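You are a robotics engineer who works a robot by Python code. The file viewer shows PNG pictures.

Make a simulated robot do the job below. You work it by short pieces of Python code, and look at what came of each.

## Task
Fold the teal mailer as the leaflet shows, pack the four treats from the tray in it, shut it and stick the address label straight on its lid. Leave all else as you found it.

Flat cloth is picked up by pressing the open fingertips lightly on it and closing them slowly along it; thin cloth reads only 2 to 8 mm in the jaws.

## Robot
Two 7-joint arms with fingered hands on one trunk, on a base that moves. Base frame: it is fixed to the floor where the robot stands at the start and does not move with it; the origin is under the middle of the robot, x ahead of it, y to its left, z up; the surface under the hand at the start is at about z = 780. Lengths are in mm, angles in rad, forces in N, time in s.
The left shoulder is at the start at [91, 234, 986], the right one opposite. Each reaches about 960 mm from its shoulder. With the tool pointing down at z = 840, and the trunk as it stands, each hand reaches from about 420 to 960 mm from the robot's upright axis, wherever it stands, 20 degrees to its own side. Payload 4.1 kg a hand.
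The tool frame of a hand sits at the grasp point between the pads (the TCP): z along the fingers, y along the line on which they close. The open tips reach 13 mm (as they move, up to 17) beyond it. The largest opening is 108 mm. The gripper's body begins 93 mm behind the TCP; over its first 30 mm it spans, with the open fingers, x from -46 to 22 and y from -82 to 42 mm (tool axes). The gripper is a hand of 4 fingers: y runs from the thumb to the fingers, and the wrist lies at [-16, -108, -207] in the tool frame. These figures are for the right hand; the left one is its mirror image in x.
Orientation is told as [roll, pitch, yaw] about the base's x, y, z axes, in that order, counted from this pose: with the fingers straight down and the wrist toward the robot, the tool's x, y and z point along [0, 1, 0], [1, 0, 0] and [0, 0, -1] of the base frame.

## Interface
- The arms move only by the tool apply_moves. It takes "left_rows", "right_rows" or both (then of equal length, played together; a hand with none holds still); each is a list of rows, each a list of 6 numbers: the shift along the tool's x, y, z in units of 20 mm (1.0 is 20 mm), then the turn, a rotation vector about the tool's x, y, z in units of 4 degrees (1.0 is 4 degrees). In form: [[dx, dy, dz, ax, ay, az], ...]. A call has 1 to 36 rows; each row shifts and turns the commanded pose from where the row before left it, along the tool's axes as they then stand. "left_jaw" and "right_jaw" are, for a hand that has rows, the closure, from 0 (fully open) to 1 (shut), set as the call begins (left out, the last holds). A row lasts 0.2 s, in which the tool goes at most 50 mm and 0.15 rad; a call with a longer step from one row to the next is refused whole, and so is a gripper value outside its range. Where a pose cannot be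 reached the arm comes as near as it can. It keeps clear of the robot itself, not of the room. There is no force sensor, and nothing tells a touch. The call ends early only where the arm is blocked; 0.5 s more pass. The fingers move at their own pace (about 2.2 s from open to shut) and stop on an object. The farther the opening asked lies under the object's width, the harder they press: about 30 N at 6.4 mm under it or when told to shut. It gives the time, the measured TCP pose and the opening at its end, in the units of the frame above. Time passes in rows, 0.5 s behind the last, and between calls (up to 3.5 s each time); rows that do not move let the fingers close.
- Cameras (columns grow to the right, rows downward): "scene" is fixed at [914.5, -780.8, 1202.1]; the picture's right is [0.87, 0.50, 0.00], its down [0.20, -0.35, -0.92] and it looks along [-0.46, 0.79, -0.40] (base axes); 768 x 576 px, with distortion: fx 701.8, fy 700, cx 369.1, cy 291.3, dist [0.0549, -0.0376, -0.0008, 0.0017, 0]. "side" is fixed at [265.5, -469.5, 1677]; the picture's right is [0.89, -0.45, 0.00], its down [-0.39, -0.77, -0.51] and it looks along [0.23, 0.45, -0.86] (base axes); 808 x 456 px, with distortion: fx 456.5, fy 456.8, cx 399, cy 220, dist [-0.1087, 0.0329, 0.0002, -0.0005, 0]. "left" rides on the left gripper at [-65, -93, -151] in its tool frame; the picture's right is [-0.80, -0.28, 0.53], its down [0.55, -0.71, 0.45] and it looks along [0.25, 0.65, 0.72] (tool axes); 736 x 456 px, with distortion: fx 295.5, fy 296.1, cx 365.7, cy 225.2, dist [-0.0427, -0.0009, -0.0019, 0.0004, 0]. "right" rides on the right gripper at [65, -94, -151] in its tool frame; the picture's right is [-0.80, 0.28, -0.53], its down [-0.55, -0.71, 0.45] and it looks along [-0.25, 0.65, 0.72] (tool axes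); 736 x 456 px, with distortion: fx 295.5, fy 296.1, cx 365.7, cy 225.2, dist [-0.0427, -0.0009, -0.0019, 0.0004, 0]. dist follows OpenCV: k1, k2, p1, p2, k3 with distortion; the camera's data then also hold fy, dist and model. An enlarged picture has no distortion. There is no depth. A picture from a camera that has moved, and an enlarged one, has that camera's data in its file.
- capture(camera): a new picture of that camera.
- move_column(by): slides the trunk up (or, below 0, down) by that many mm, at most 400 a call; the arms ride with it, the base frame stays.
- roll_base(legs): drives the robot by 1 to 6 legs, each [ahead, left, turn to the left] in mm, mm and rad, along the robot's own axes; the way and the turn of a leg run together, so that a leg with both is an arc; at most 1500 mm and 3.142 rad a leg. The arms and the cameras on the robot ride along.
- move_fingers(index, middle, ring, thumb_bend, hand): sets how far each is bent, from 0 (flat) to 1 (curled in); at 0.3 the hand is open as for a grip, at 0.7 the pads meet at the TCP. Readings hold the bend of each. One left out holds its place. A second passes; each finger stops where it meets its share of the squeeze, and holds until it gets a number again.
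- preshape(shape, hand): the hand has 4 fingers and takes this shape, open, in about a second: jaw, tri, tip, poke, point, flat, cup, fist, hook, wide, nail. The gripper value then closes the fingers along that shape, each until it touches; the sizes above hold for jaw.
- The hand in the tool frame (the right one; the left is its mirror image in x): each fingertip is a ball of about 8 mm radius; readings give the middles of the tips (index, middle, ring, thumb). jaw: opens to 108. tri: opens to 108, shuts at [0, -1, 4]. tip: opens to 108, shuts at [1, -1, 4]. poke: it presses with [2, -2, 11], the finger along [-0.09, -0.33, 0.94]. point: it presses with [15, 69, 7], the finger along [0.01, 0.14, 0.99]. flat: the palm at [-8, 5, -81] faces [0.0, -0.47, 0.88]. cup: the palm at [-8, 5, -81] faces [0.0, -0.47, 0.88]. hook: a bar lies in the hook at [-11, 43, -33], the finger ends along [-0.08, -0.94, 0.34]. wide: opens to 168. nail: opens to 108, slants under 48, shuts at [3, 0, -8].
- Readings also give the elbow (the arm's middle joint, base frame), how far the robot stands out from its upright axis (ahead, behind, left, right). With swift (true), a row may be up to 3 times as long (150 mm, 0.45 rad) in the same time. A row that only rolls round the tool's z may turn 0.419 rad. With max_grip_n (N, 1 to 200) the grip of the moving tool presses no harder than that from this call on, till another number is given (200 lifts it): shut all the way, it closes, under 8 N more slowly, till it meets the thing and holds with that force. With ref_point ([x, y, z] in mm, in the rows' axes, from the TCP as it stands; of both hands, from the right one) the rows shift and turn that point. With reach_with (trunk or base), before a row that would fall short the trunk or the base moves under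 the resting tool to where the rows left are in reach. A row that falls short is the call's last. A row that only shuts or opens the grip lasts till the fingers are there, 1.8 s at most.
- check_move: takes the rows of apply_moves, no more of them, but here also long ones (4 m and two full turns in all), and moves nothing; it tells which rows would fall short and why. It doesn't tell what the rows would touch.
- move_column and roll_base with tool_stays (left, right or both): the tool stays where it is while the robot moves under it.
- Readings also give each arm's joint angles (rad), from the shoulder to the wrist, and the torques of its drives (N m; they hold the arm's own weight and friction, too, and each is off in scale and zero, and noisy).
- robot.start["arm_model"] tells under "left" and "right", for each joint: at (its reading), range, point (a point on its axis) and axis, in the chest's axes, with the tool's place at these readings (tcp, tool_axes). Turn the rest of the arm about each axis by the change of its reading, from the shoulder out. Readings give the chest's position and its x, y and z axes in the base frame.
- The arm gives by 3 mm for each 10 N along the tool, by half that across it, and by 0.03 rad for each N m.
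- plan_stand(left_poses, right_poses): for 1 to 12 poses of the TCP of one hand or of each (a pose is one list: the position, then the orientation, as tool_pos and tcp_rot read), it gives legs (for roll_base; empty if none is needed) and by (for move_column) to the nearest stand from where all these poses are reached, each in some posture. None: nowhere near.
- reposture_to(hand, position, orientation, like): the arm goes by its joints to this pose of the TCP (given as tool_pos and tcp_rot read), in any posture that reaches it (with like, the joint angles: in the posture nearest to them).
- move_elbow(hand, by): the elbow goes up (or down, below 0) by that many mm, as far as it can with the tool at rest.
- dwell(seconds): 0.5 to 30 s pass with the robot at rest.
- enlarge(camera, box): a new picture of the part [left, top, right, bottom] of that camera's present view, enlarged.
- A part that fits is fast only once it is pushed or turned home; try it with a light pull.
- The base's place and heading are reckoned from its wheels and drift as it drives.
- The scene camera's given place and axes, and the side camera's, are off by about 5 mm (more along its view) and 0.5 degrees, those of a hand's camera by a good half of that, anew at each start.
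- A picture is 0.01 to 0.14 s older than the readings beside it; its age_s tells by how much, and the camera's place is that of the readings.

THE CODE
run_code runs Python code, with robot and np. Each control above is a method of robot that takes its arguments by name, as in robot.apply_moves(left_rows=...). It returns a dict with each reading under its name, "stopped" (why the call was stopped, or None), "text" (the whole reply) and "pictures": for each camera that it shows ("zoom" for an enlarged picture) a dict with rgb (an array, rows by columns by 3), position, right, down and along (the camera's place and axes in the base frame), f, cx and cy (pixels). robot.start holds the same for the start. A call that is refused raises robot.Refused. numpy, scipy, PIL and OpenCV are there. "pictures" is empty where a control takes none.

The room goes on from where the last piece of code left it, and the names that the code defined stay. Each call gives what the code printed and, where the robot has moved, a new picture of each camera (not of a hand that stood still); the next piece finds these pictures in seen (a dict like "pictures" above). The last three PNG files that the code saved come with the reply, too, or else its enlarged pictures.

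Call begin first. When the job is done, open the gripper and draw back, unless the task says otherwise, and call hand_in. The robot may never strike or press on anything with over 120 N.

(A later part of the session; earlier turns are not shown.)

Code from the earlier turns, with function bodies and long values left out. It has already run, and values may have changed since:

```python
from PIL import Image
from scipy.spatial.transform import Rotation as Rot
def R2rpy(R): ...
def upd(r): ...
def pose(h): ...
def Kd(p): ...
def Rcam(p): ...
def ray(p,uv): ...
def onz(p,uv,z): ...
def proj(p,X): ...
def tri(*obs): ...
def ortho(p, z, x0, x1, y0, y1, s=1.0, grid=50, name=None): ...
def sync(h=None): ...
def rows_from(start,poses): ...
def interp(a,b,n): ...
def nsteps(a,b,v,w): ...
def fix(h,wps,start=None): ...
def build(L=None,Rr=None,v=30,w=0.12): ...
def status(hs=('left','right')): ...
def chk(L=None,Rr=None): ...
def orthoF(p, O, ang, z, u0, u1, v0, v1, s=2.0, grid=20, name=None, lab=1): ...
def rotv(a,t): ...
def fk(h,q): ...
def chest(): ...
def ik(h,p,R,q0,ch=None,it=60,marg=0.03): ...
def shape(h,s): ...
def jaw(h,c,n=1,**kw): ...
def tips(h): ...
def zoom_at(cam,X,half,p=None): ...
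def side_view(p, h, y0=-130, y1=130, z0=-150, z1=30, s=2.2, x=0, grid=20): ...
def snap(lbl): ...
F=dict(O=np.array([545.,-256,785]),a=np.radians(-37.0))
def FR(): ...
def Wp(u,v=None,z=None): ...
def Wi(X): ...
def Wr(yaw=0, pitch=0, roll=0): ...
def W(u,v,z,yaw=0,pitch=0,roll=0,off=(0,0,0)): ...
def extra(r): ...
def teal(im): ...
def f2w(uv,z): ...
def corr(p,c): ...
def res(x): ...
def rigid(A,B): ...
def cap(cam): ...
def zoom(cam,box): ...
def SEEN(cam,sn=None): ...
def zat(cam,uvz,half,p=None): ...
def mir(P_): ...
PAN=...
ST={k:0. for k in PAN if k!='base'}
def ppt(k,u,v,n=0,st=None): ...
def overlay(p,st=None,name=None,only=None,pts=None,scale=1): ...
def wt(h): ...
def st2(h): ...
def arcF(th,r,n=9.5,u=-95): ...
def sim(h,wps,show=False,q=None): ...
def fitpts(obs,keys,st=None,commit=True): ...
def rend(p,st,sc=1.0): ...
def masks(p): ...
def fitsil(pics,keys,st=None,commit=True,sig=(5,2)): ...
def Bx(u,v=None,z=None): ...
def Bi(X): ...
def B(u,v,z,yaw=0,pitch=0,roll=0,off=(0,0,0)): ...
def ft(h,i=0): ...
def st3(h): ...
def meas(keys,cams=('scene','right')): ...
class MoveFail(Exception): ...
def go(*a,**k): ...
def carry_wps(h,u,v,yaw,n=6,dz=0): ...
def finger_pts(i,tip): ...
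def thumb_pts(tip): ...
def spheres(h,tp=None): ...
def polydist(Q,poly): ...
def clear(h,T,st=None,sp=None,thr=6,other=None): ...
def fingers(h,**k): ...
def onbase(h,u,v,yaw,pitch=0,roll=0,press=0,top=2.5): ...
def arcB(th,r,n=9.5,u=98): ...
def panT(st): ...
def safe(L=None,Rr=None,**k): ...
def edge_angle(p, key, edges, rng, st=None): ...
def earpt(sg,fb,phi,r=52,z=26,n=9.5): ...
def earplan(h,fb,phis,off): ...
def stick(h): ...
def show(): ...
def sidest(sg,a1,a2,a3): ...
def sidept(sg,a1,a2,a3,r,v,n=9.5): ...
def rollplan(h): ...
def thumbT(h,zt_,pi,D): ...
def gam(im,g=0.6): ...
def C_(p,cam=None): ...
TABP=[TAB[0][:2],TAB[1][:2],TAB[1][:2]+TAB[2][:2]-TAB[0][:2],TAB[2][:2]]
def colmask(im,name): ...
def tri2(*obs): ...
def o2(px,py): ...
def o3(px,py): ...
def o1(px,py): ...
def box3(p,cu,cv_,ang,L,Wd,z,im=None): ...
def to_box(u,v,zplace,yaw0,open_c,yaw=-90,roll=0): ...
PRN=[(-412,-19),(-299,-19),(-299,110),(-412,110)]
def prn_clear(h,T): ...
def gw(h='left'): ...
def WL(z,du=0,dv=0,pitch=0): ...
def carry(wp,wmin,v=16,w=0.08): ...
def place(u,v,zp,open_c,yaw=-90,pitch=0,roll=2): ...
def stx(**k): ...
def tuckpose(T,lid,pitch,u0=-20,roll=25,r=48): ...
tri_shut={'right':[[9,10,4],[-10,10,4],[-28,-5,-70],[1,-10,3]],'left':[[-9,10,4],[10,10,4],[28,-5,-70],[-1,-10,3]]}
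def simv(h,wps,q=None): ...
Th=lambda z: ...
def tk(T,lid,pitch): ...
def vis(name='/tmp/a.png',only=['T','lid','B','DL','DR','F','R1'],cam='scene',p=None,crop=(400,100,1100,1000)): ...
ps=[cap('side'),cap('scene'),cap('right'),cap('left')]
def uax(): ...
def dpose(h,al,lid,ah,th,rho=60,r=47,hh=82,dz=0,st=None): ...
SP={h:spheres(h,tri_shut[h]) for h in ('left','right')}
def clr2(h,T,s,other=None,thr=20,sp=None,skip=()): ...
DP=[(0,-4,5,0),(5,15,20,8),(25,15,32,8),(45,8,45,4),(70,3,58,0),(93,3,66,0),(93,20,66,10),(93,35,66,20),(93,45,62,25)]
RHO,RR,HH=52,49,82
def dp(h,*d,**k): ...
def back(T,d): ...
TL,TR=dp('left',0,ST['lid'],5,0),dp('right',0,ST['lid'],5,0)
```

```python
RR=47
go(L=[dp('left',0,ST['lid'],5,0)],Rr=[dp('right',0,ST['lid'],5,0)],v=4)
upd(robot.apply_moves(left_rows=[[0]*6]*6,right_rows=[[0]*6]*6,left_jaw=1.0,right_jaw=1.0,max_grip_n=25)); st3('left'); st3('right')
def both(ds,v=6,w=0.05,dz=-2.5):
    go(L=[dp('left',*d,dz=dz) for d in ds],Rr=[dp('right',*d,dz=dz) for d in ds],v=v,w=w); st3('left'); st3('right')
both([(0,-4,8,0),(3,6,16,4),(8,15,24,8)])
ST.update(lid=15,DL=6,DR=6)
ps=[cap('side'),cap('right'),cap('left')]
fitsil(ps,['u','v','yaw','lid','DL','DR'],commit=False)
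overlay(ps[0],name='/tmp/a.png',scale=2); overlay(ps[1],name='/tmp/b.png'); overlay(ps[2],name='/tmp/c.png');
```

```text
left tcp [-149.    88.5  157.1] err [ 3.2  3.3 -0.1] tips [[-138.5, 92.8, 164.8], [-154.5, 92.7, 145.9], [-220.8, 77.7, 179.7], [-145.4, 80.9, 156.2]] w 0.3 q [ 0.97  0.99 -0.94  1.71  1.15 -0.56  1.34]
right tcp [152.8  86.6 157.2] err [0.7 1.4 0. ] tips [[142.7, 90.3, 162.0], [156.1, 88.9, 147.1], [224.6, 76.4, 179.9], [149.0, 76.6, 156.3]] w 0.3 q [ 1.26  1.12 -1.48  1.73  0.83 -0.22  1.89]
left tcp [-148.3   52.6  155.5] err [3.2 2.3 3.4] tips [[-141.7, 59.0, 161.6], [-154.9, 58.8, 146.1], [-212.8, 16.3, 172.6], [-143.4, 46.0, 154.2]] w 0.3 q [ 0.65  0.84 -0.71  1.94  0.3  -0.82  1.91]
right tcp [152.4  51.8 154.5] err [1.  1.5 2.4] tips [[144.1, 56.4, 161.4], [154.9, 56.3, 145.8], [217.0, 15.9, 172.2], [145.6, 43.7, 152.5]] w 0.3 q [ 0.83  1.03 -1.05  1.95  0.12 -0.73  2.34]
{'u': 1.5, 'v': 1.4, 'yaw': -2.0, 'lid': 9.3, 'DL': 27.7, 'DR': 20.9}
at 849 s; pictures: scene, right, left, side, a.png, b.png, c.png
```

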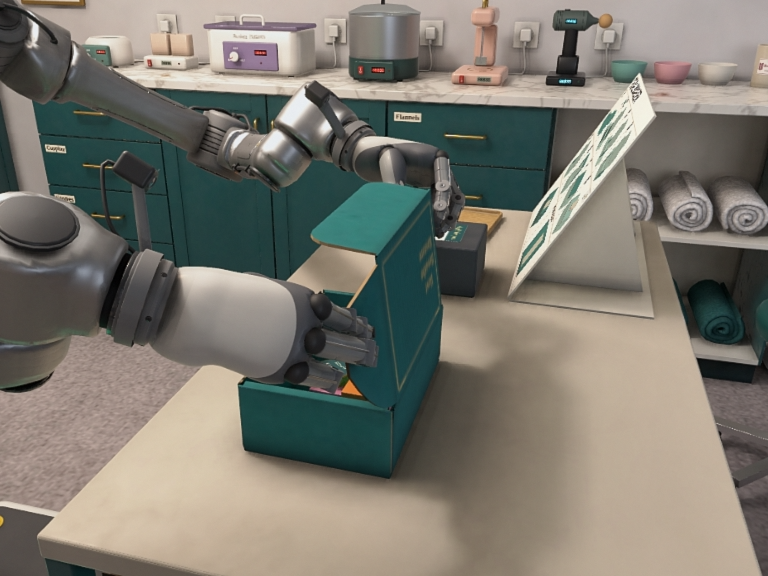

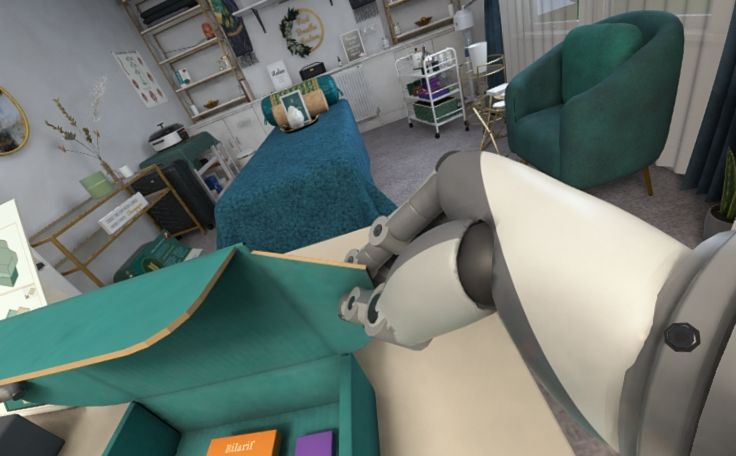

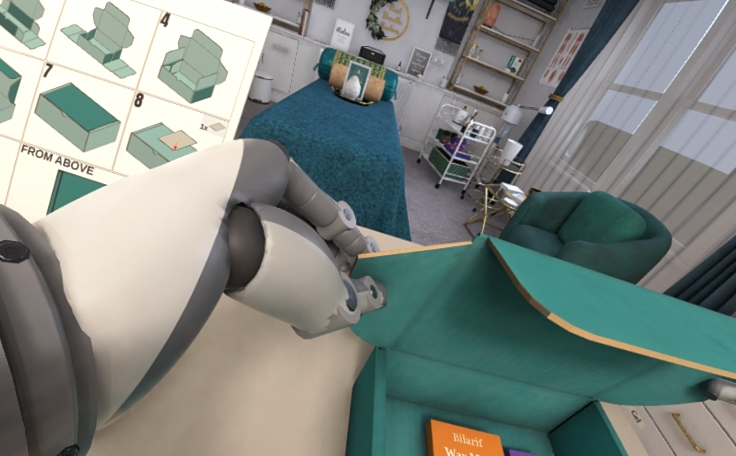

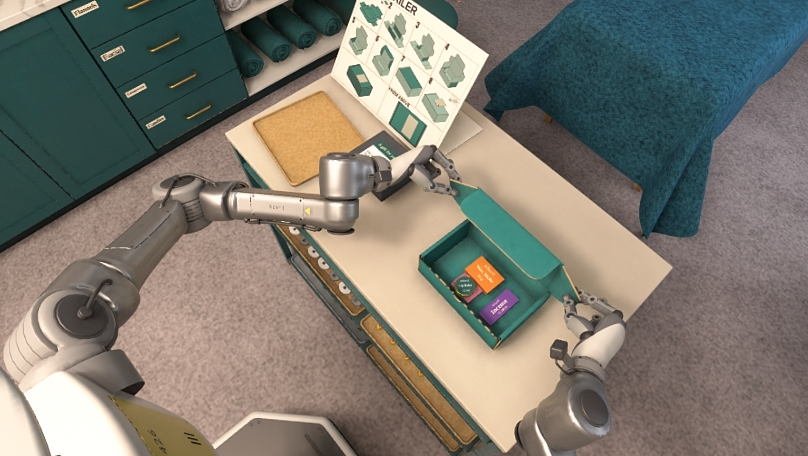

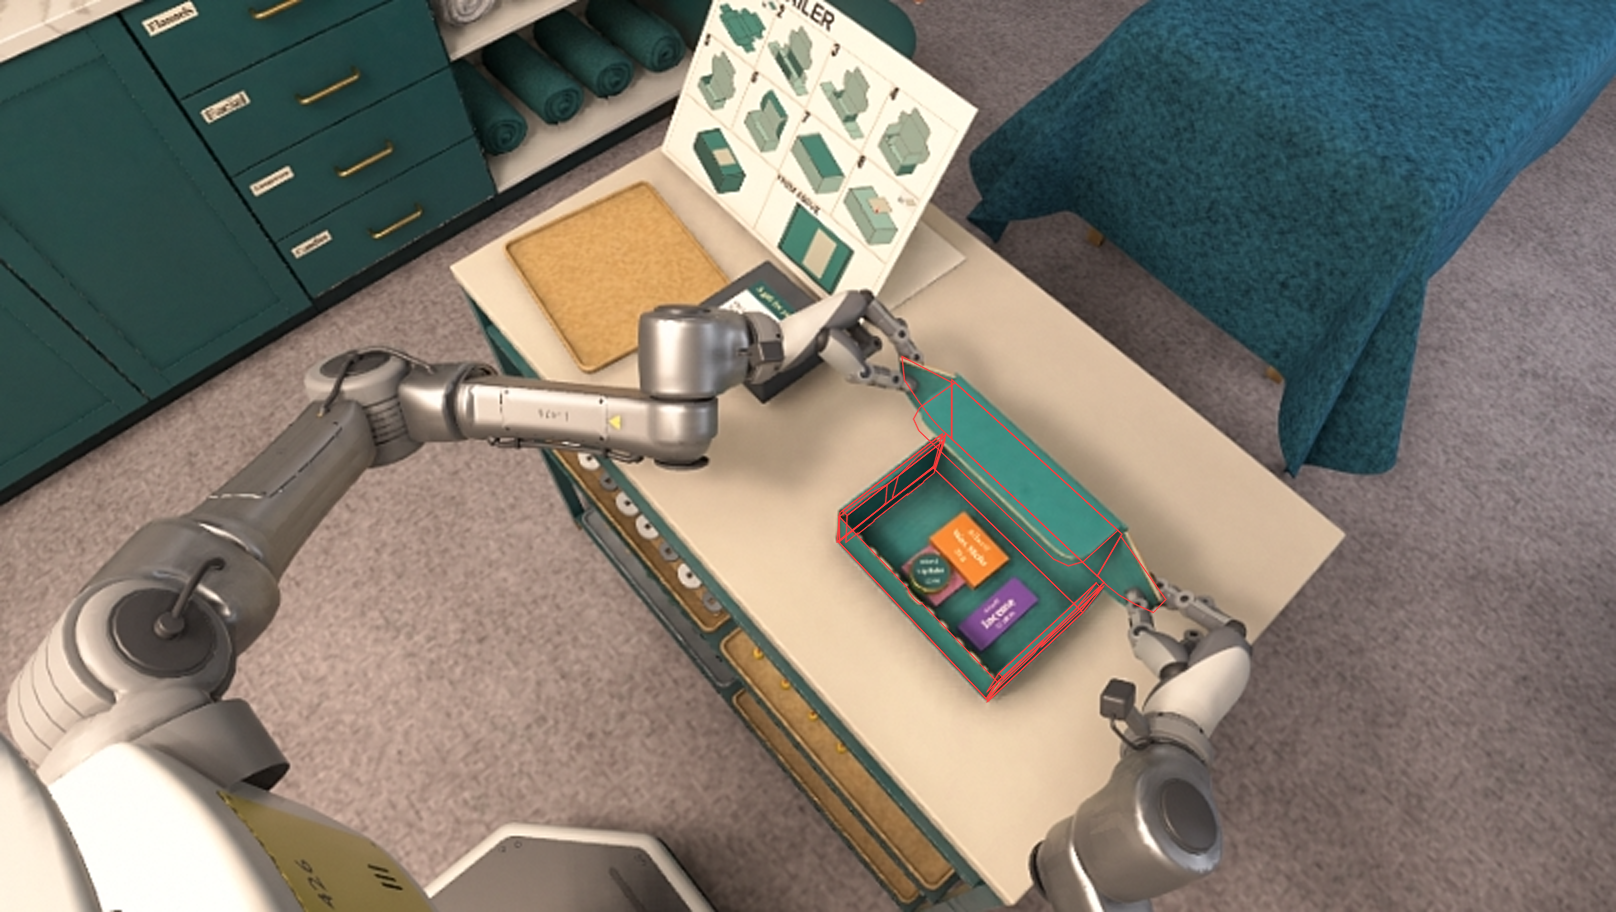

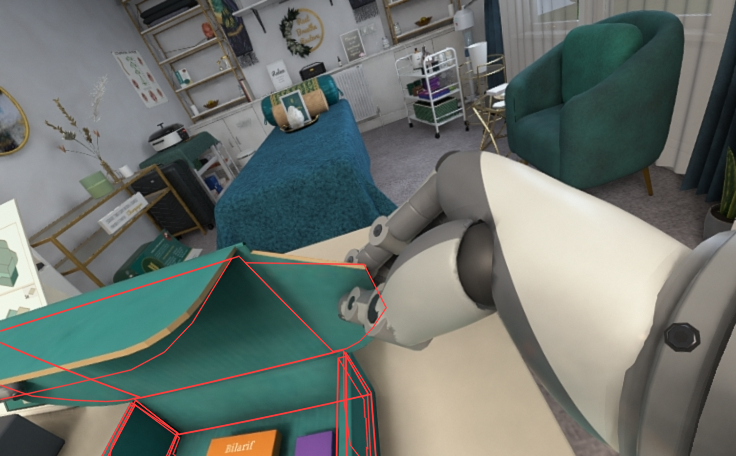

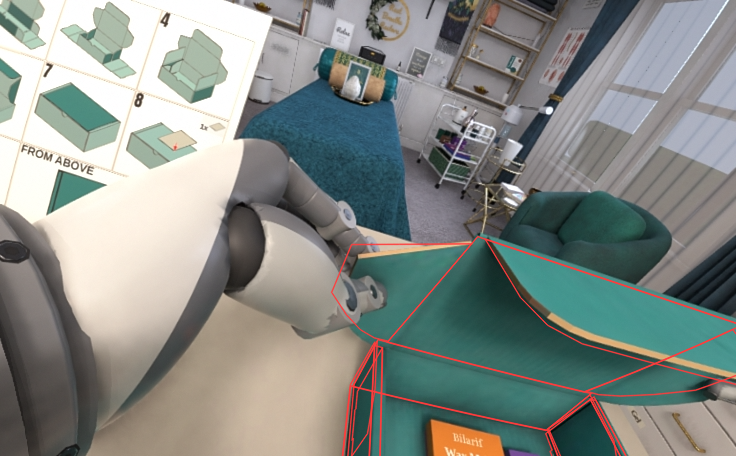

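```python
ST.update(u=-1.5)
both([(28,12,34,6),(50,6,45,3),(72,1,54,0)],dz=-1.5)
ST.update(lid=1,DL=72,DR=72,u=0.5,v=0)
ps=[cap('side'),cap('right'),cap('left')]
fitsil(ps,['u','v','yaw','lid','DL','DR'],commit=False)
overlay(ps[0],name='/tmp/a.png',scale=2); overlay(ps[1],name='/tmp/b.png'); overlay(ps[2],name='/tmp/c.png');
```

```text
left tcp [-120.8   31.9  160.1] err [-2.4  0.9  2.1] tips [[-120.3, 42.9, 163.7], [-125.2, 31.7, 151.0], [-159.2, -29.9, 182.1], [-112.0, 28.8, 159.4]] w 0.3 q [ 0.72  0.54 -0.75  2.01 -0.03 -1.59  2.23]
right tcp [123.4  31.8 158.7] err [5.1 0.7 0.7] tips [[121.6, 42.8, 163.0], [126.7, 32.6, 150.5], [162.2, -29.6, 181.2], [113.3, 28.2, 157.9]] w 0.3 q [ 0.91  0.75 -1.04  2.06  0.11 -1.6   2.58]
{'u': 0.1, 'v': 13.1, 'yaw': -0.3, 'lid': -4.1, 'DL': 77.2, 'DR': 75.9}
at 852 s; pictures: scene, right, left, side, a.png, b.png, c.png
```

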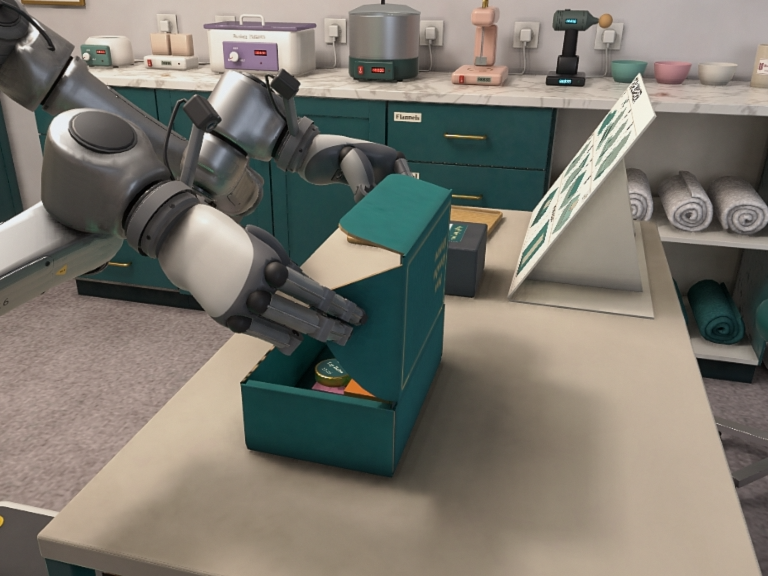

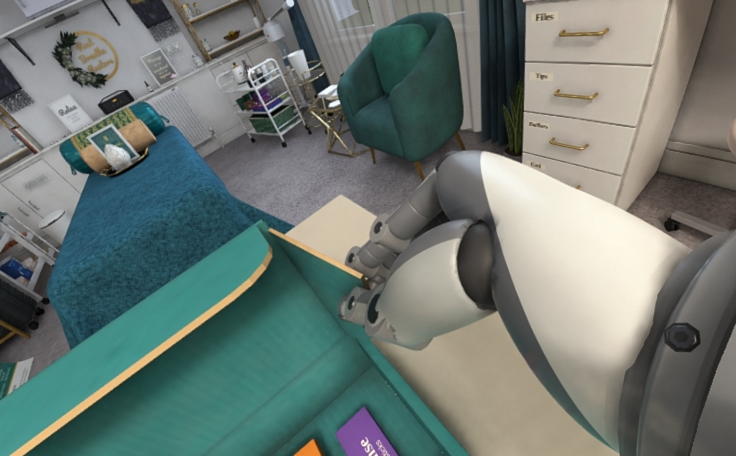

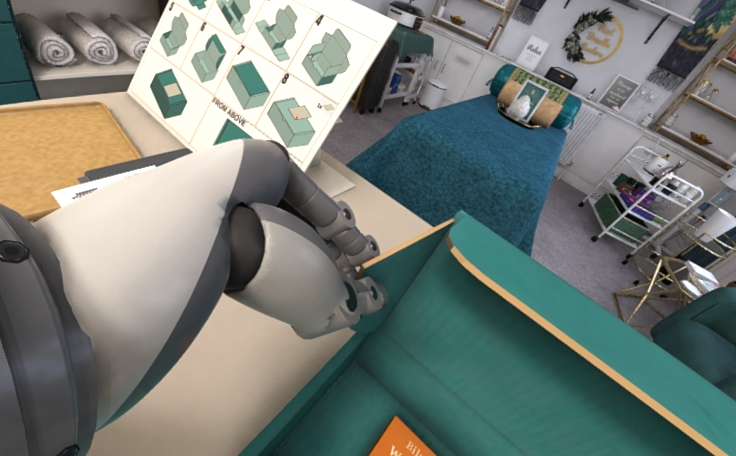

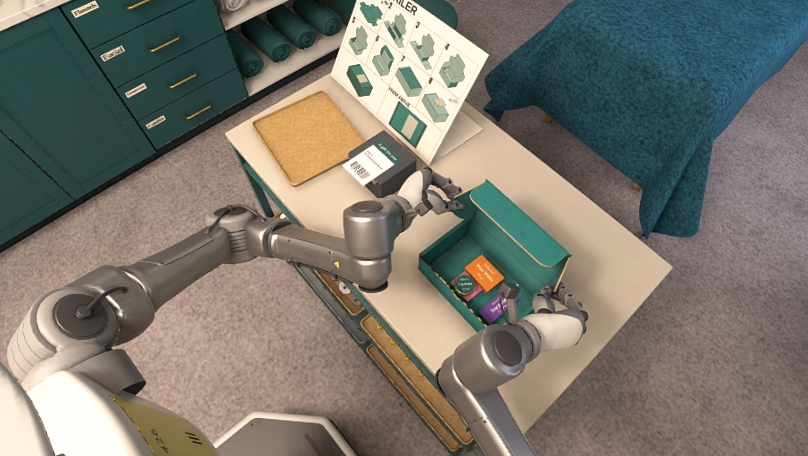

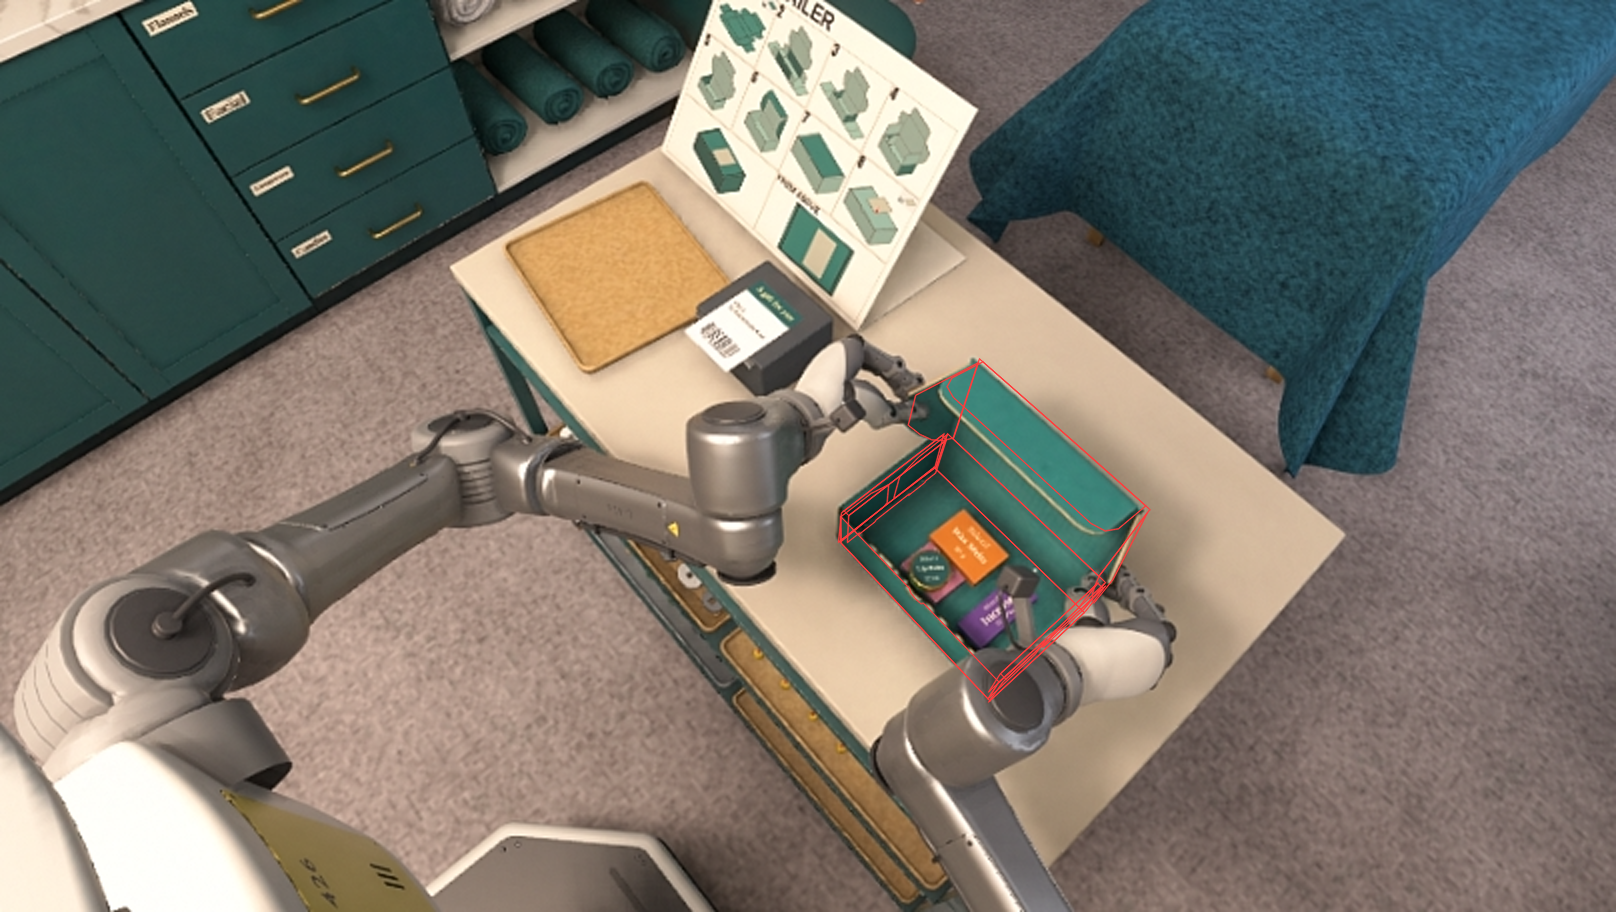

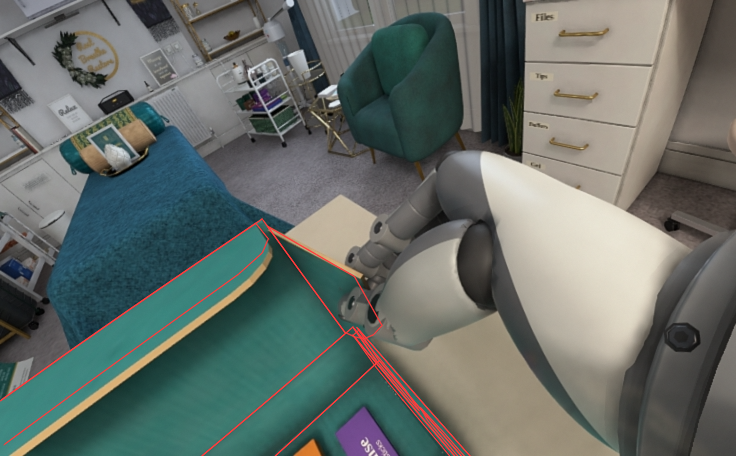

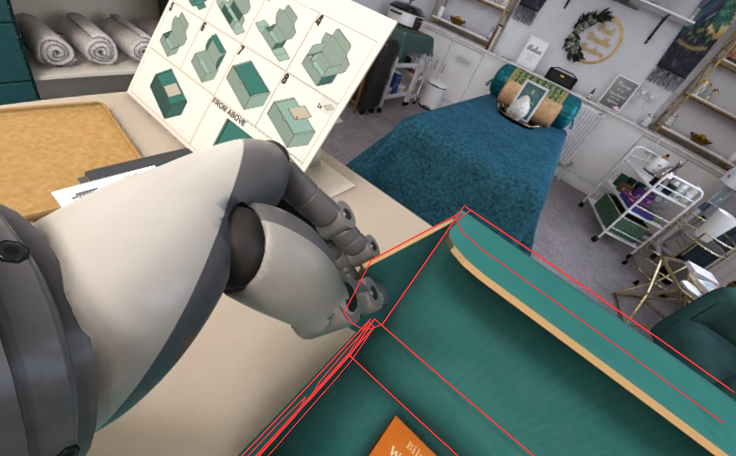

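```python
ST.update(lid=5,DL=70,DR=70,u=0.5,v=4,yaw=-0.7)
ps=[cap('side'),cap('scene')]
fitsil(ps,['u','v','yaw','lid'],commit=True,sig=(2,))
vis('/tmp/a.png',p=ps[1])
pz=zat('side',(0,30,120),170); overlay(pz,name='/tmp/b.png',only=['T','lid','B','DL','DR','F','R1','L1'])
for h,k in (('left','DL'),('right','DR')):
    R,t=panT(ST)[k]; print(h,np.round((wt(h)-t)@R,1).tolist())
```

```text
{'u': -5.1, 'v': 0.0, 'yaw': -0.2, 'lid': 3.9}
left [[-136.2, 233.7, -2.8], [-148.4, 221.2, -3.6], [-217.5, 253.0, -15.2], [-146.7, 229.6, 9.8]]
right [[141.4, 233.0, -10.8], [152.8, 220.6, -12.0], [223.2, 252.1, -23.5], [152.3, 228.1, 2.1]]
at 852 s; pictures: a.png, b.png
```

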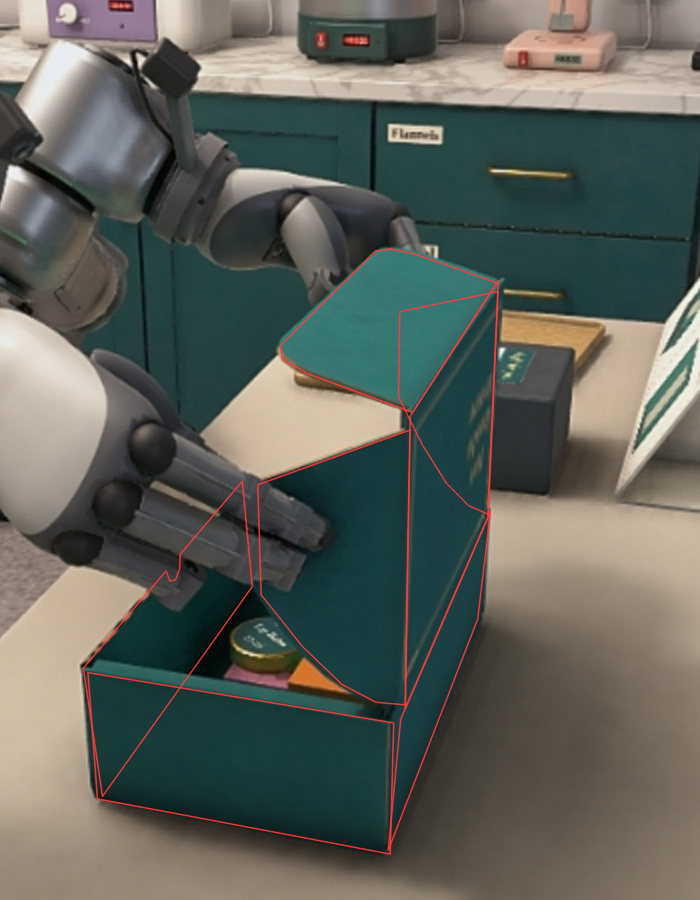

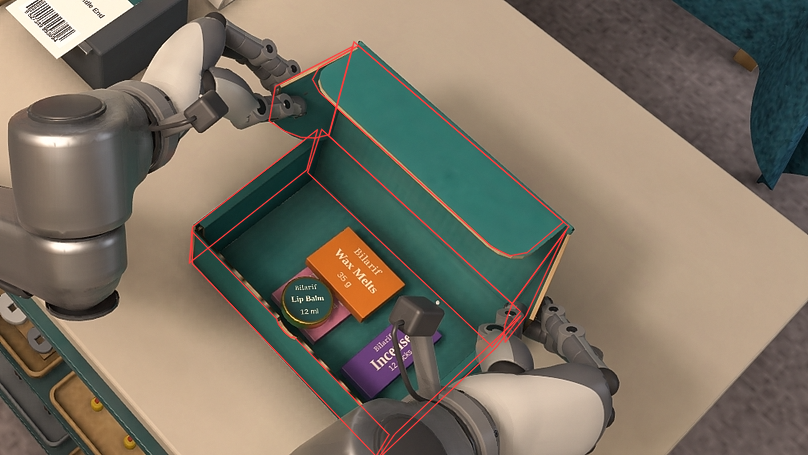

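```python
ST.update(u=-1.5,v=-1.1,yaw=-0.7)
both([(85,1,58,0),(97,1,61,0)],dz=-3,v=4)
def pin(h):
    t=wt(h); return (t[3]+(t[0]+t[1])/2)/2
print(pin('left'),pin('right'))
ST.update(lid=4,DL=92,DR=92,u=0,v=2)
pl=zoom('left',[250,200,530,400]); Image.fromarray(pl['rgb']).save('/tmp/a.png')
pr=zoom('right',[210,200,490,400]); Image.fromarray(pr['rgb']).save('/tmp/b.png')
pz=zat('side',(0,30,120),170); overlay(pz,name='/tmp/c.png',only=['T','lid','B','DL','DR','F','R1','L1']);
```

```text
left tcp [-102.9   29.3  160.4] err [-5.1  0.5  3.8] tips [[-105.9, 40.1, 163.6], [-108.9, 28.0, 150.9], [-132.6, -37.3, 182.0], [-93.8, 27.4, 159.7]] w 0.3 q [ 0.77  0.45 -0.8   1.96 -0.13 -1.74  2.32]
right tcp [105.5  28.8 158.9] err [ 7.7 -0.2  2.3] tips [[106.7, 41.6, 162.1], [110.1, 26.8, 148.2], [135.4, -37.4, 181.4], [95.1, 26.6, 158.0]] w 0.3 q [ 0.95  0.64 -1.08  2.01  0.07 -1.79  2.65]
[-101.69853428   30.85741096  158.46294282] [100.59160166  28.04361506 156.59261475]
at 854 s; pictures: scene, right, left, side, a.png, b.png, c.png
```

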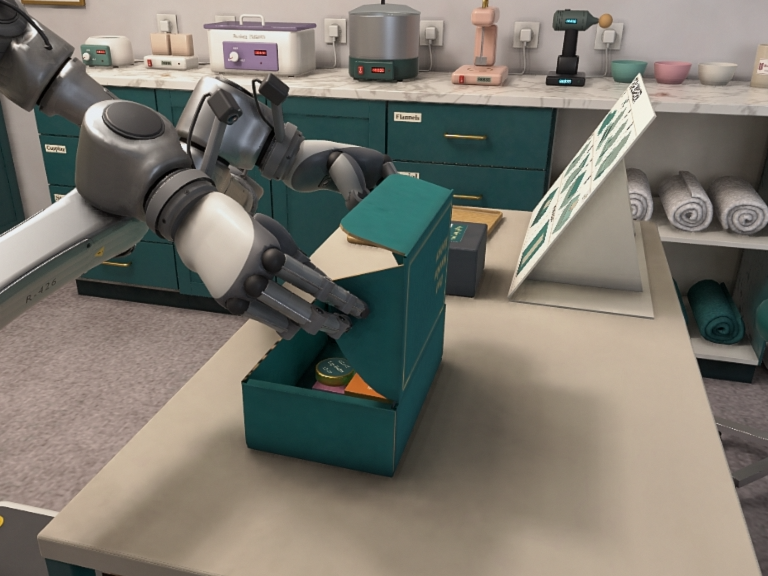

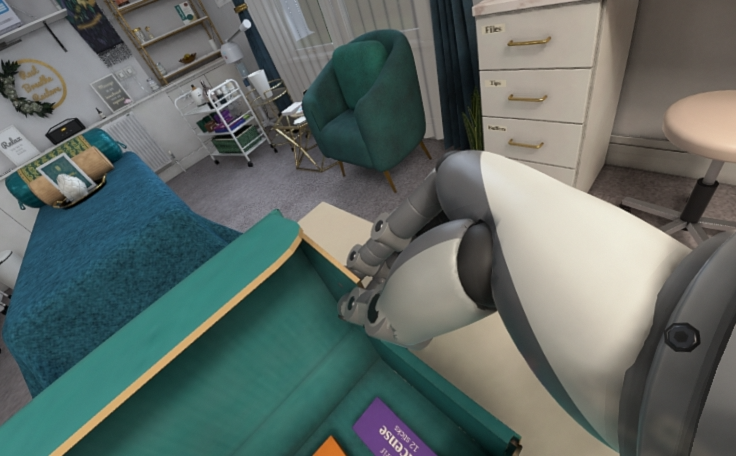

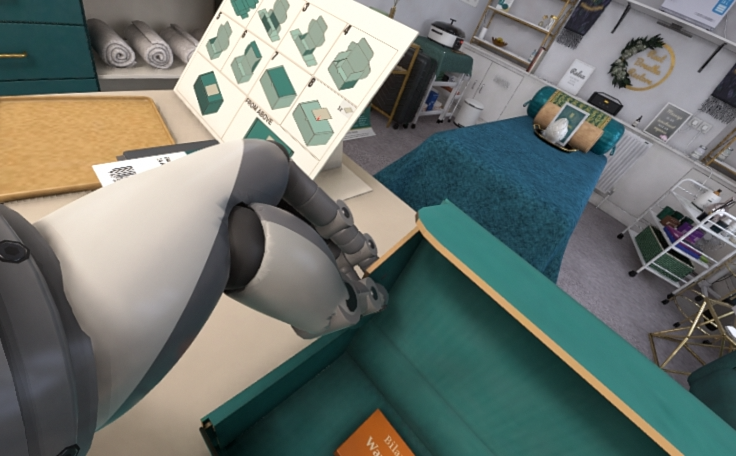

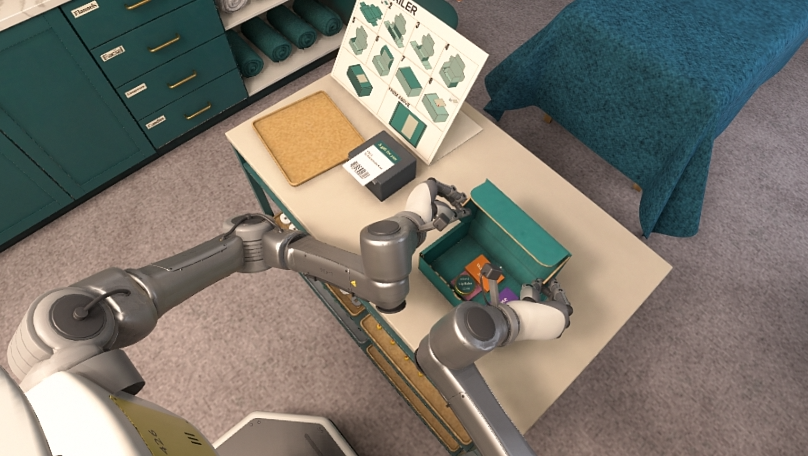

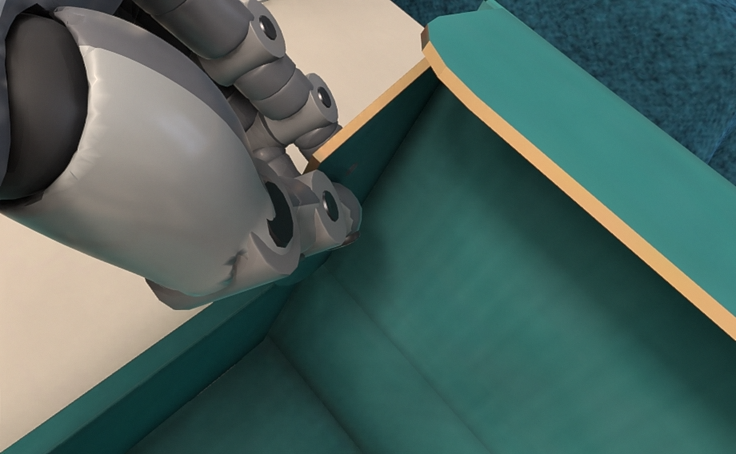

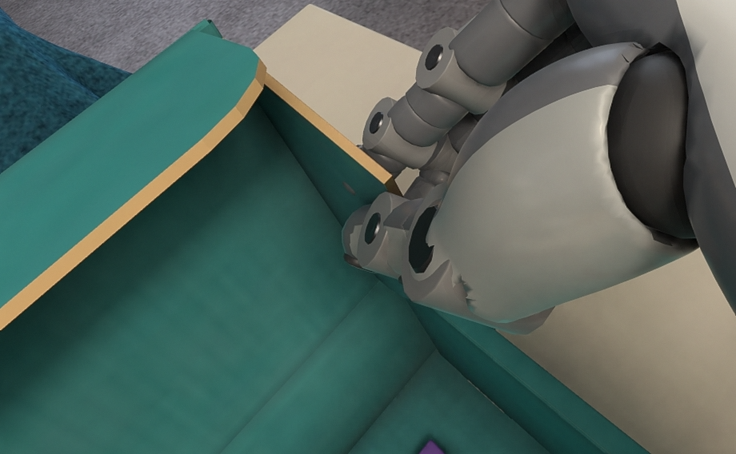

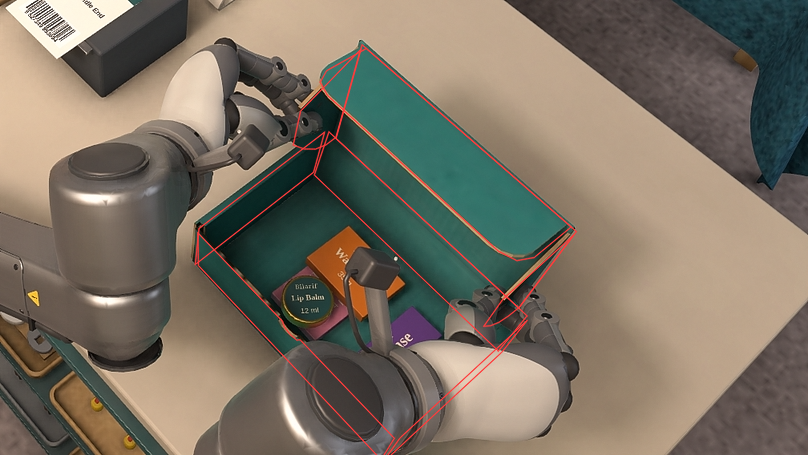

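```python
ST.update(u=-3.5,v=-1.1,yaw=-0.7)
both([(99,1,61,0),(99,12,61,5)],dz=-2,v=4)
both([(99,24,61,11)],dz=-2,v=4); print(pin('left'),pin('right'))
ST.update(lid=24,DL=92,DR=92,u=-3,v=2)
pl=zoom('left',[250,200,530,400]); Image.fromarray(pl['rgb']).save('/tmp/a.png')
pr=zoom('right',[210,200,490,400]); Image.fromarray(pr['rgb']).save('/tmp/b.png')
pz=zat('scene',(100,30,100),80); Image.fromarray(gam(pz['rgb']) if True else pz['rgb']).save('/tmp/c.png')
```

```text
left tcp [-99.4  16.2 151.7] err [-3.2  2.6  4.2] tips [[-104.1, 26.4, 150.5], [-105.7, 15.0, 140.3], [-129.0, -52.0, 167.4], [-90.9, 14.6, 149.5]] w 0.3 q [ 0.7   0.46 -0.85  1.99 -0.26 -1.69  2.37]
right tcp [105.6  14.3 149.4] err [9.4 0.6 1.9] tips [[107.8, 28.2, 155.8], [109.9, 13.4, 139.0], [134.9, -53.8, 165.7], [95.1, 12.3, 148.3]] w 0.3 q [ 0.86  0.59 -1.07  2.02 -0.12 -1.78  2.64]
left tcp [-1.030e+02 -1.000e-01  1.374e+02] err [-6.8  0.6  3.9] tips [[-106.8, 14.4, 147.7], [-109.5, 1.4, 128.7], [-131.5, -70.0, 146.2], [-94.5, -1.6, 136.6]] w 0.3 q [ 0.63  0.47 -0.9   1.99 -0.41 -1.62  2.45]
right tcp [105.6  -1.5 137.9] err [ 9.4 -1.   4.4] tips [[107.8, 11.5, 145.8], [111.0, 0.3, 129.3], [134.7, -71.2, 146.4], [95.1, -3.3, 136.6]] w 0.3 q [ 0.72  0.54 -1.04  2.   -0.37 -1.71  2.6 ]
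[-104.76495996    3.25832965  137.40064555] [ 98.76242252  -1.08247666 137.04370881]
at 858 s; pictures: scene, right, left, side, a.png, b.png, c.png
```

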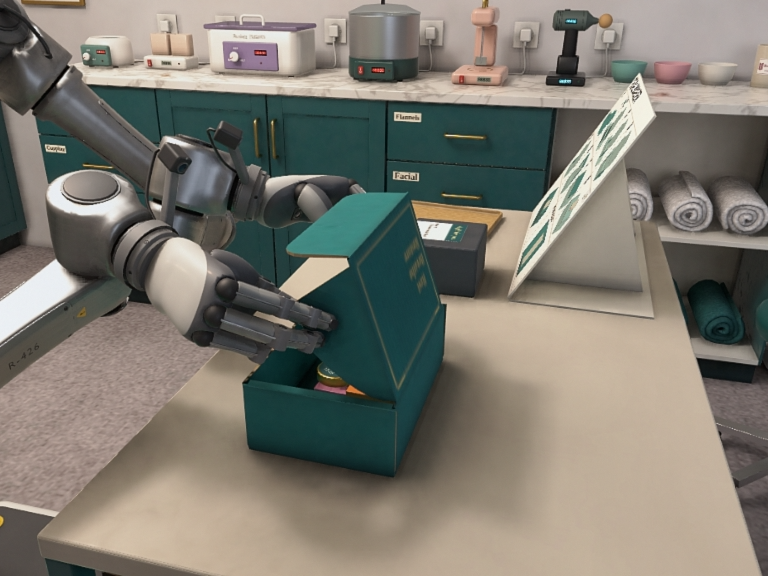

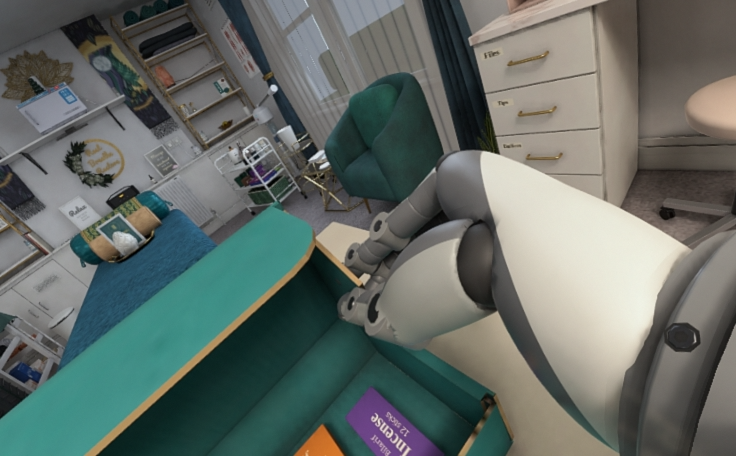

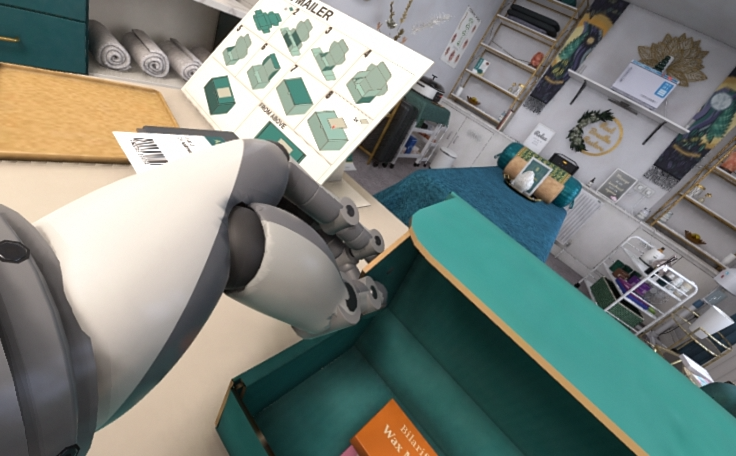

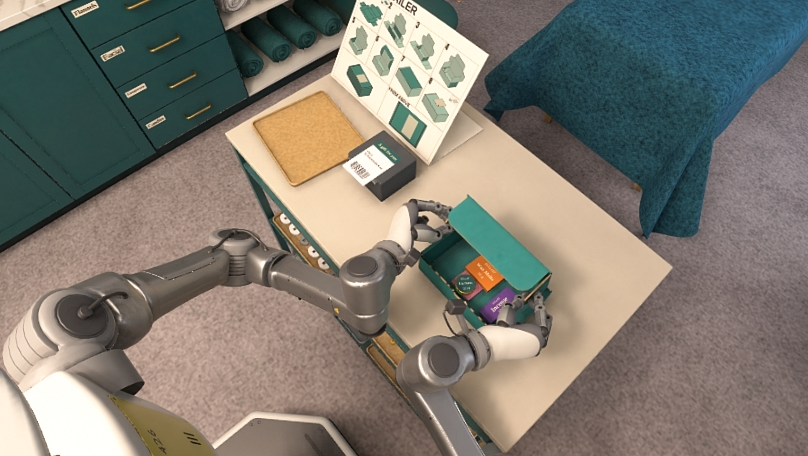

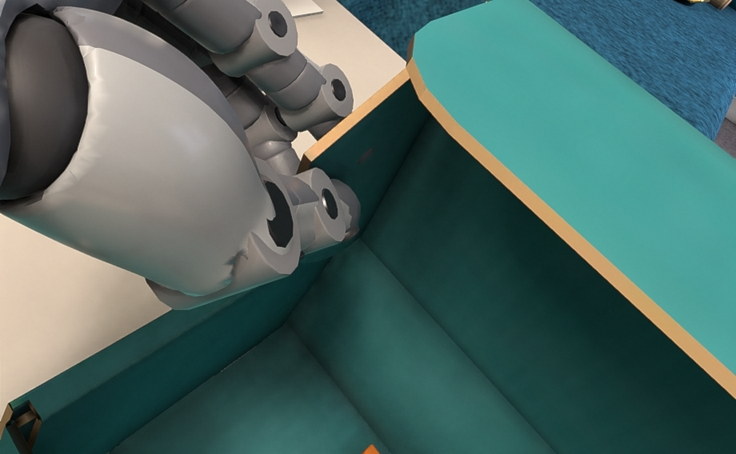

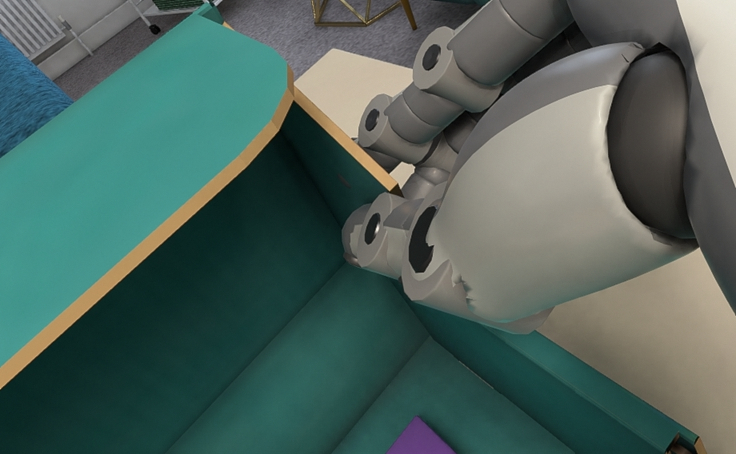

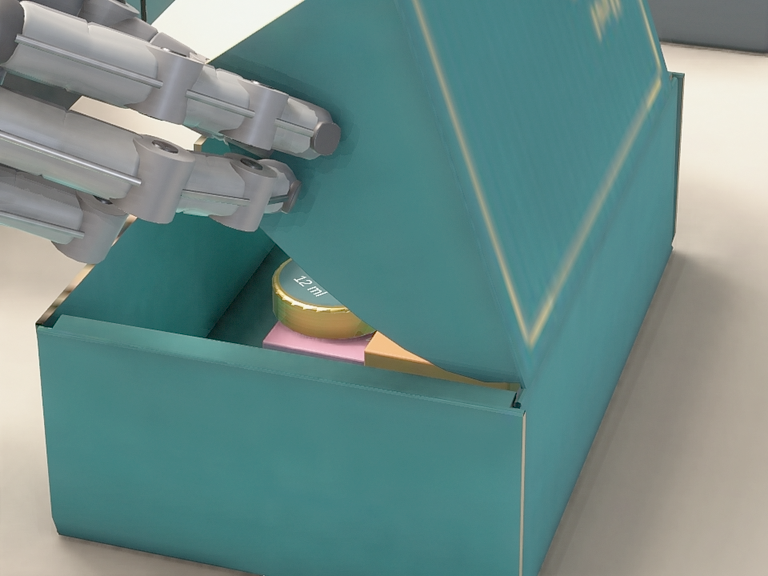

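```python
ST.update(u=-3.5,v=-1.1,yaw=-0.7)
upd(robot.apply_moves(left_rows=[[0]*6]*2,right_rows=[[0]*6]*2,left_jaw=1.0,right_jaw=1.0,max_grip_n=16))
both([(99,35,62,17)],dz=-2,v=3); print(pin('left'),pin('right'))
for d in [(99,35,62,17),(99,42,62,20),(99,47,62,22)]:
    (TL,s),(TR,_)=dpose('left',*d,rho=RHO,r=RR,hh=HH),dpose('right',*d,rho=RHO,r=RR,hh=HH); print(d,clr2('left',TL,s,(TR,SP['right']),skip=('DL',)))
pl=zoom('left',[250,200,530,400]); Image.fromarray(gam(pl['rgb'])).save('/tmp/a.png')
pr=zoom('right',[210,200,490,400]); Image.fromarray(gam(pr['rgb'])).save('/tmp/b.png')
pz=zat('scene',(100,30,100),80); Image.fromarray(gam(pz['rgb'])).save('/tmp/c.png')
```

```text
left tcp [-99.5  -9.3 120.4] err [-3.3  1.8  2.2] tips [[-104.8, 4.3, 129.7], [-106.5, -7.7, 110.5], [-128.3, -79.6, 121.4], [-90.6, -10.5, 119.2]] w 0.3 q [ 0.57  0.48 -0.96  1.96 -0.58 -1.54  2.55]
right tcp [103.4 -12.  118.1] err [ 7.3 -1.1 -0.1] tips [[106.2, 0.3, 128.1], [108.4, -8.2, 109.1], [132.2, -82.3, 120.1], [92.9, -13.6, 116.7]] w 0.3 q [ 0.63  0.5  -1.04  1.96 -0.55 -1.64  2.62]
[-101.69990163   -5.99546175  119.64864752] [ 96.46620734 -11.12269009 117.6425776 ]
(99, 35, 62, 17) thM/DL:-3 idxM/DL:10 midM/DL:19
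(99, 42, 62, 20) thM/DL:-4 idxM/DL:10 ringM/L2:16 ringD/L2:16 thP/T:17 ringM/L1:18 ringD/L1:18
(99, 47, 62, 22) thM/DL:-5 ringM/L2:7 ringD/L2:7 ringM/L1:8 ringD/L1:8 ringM/F:9 ringD/F:9
at 861 s; pictures: scene, right, left, side, a.png, b.png, c.png
```

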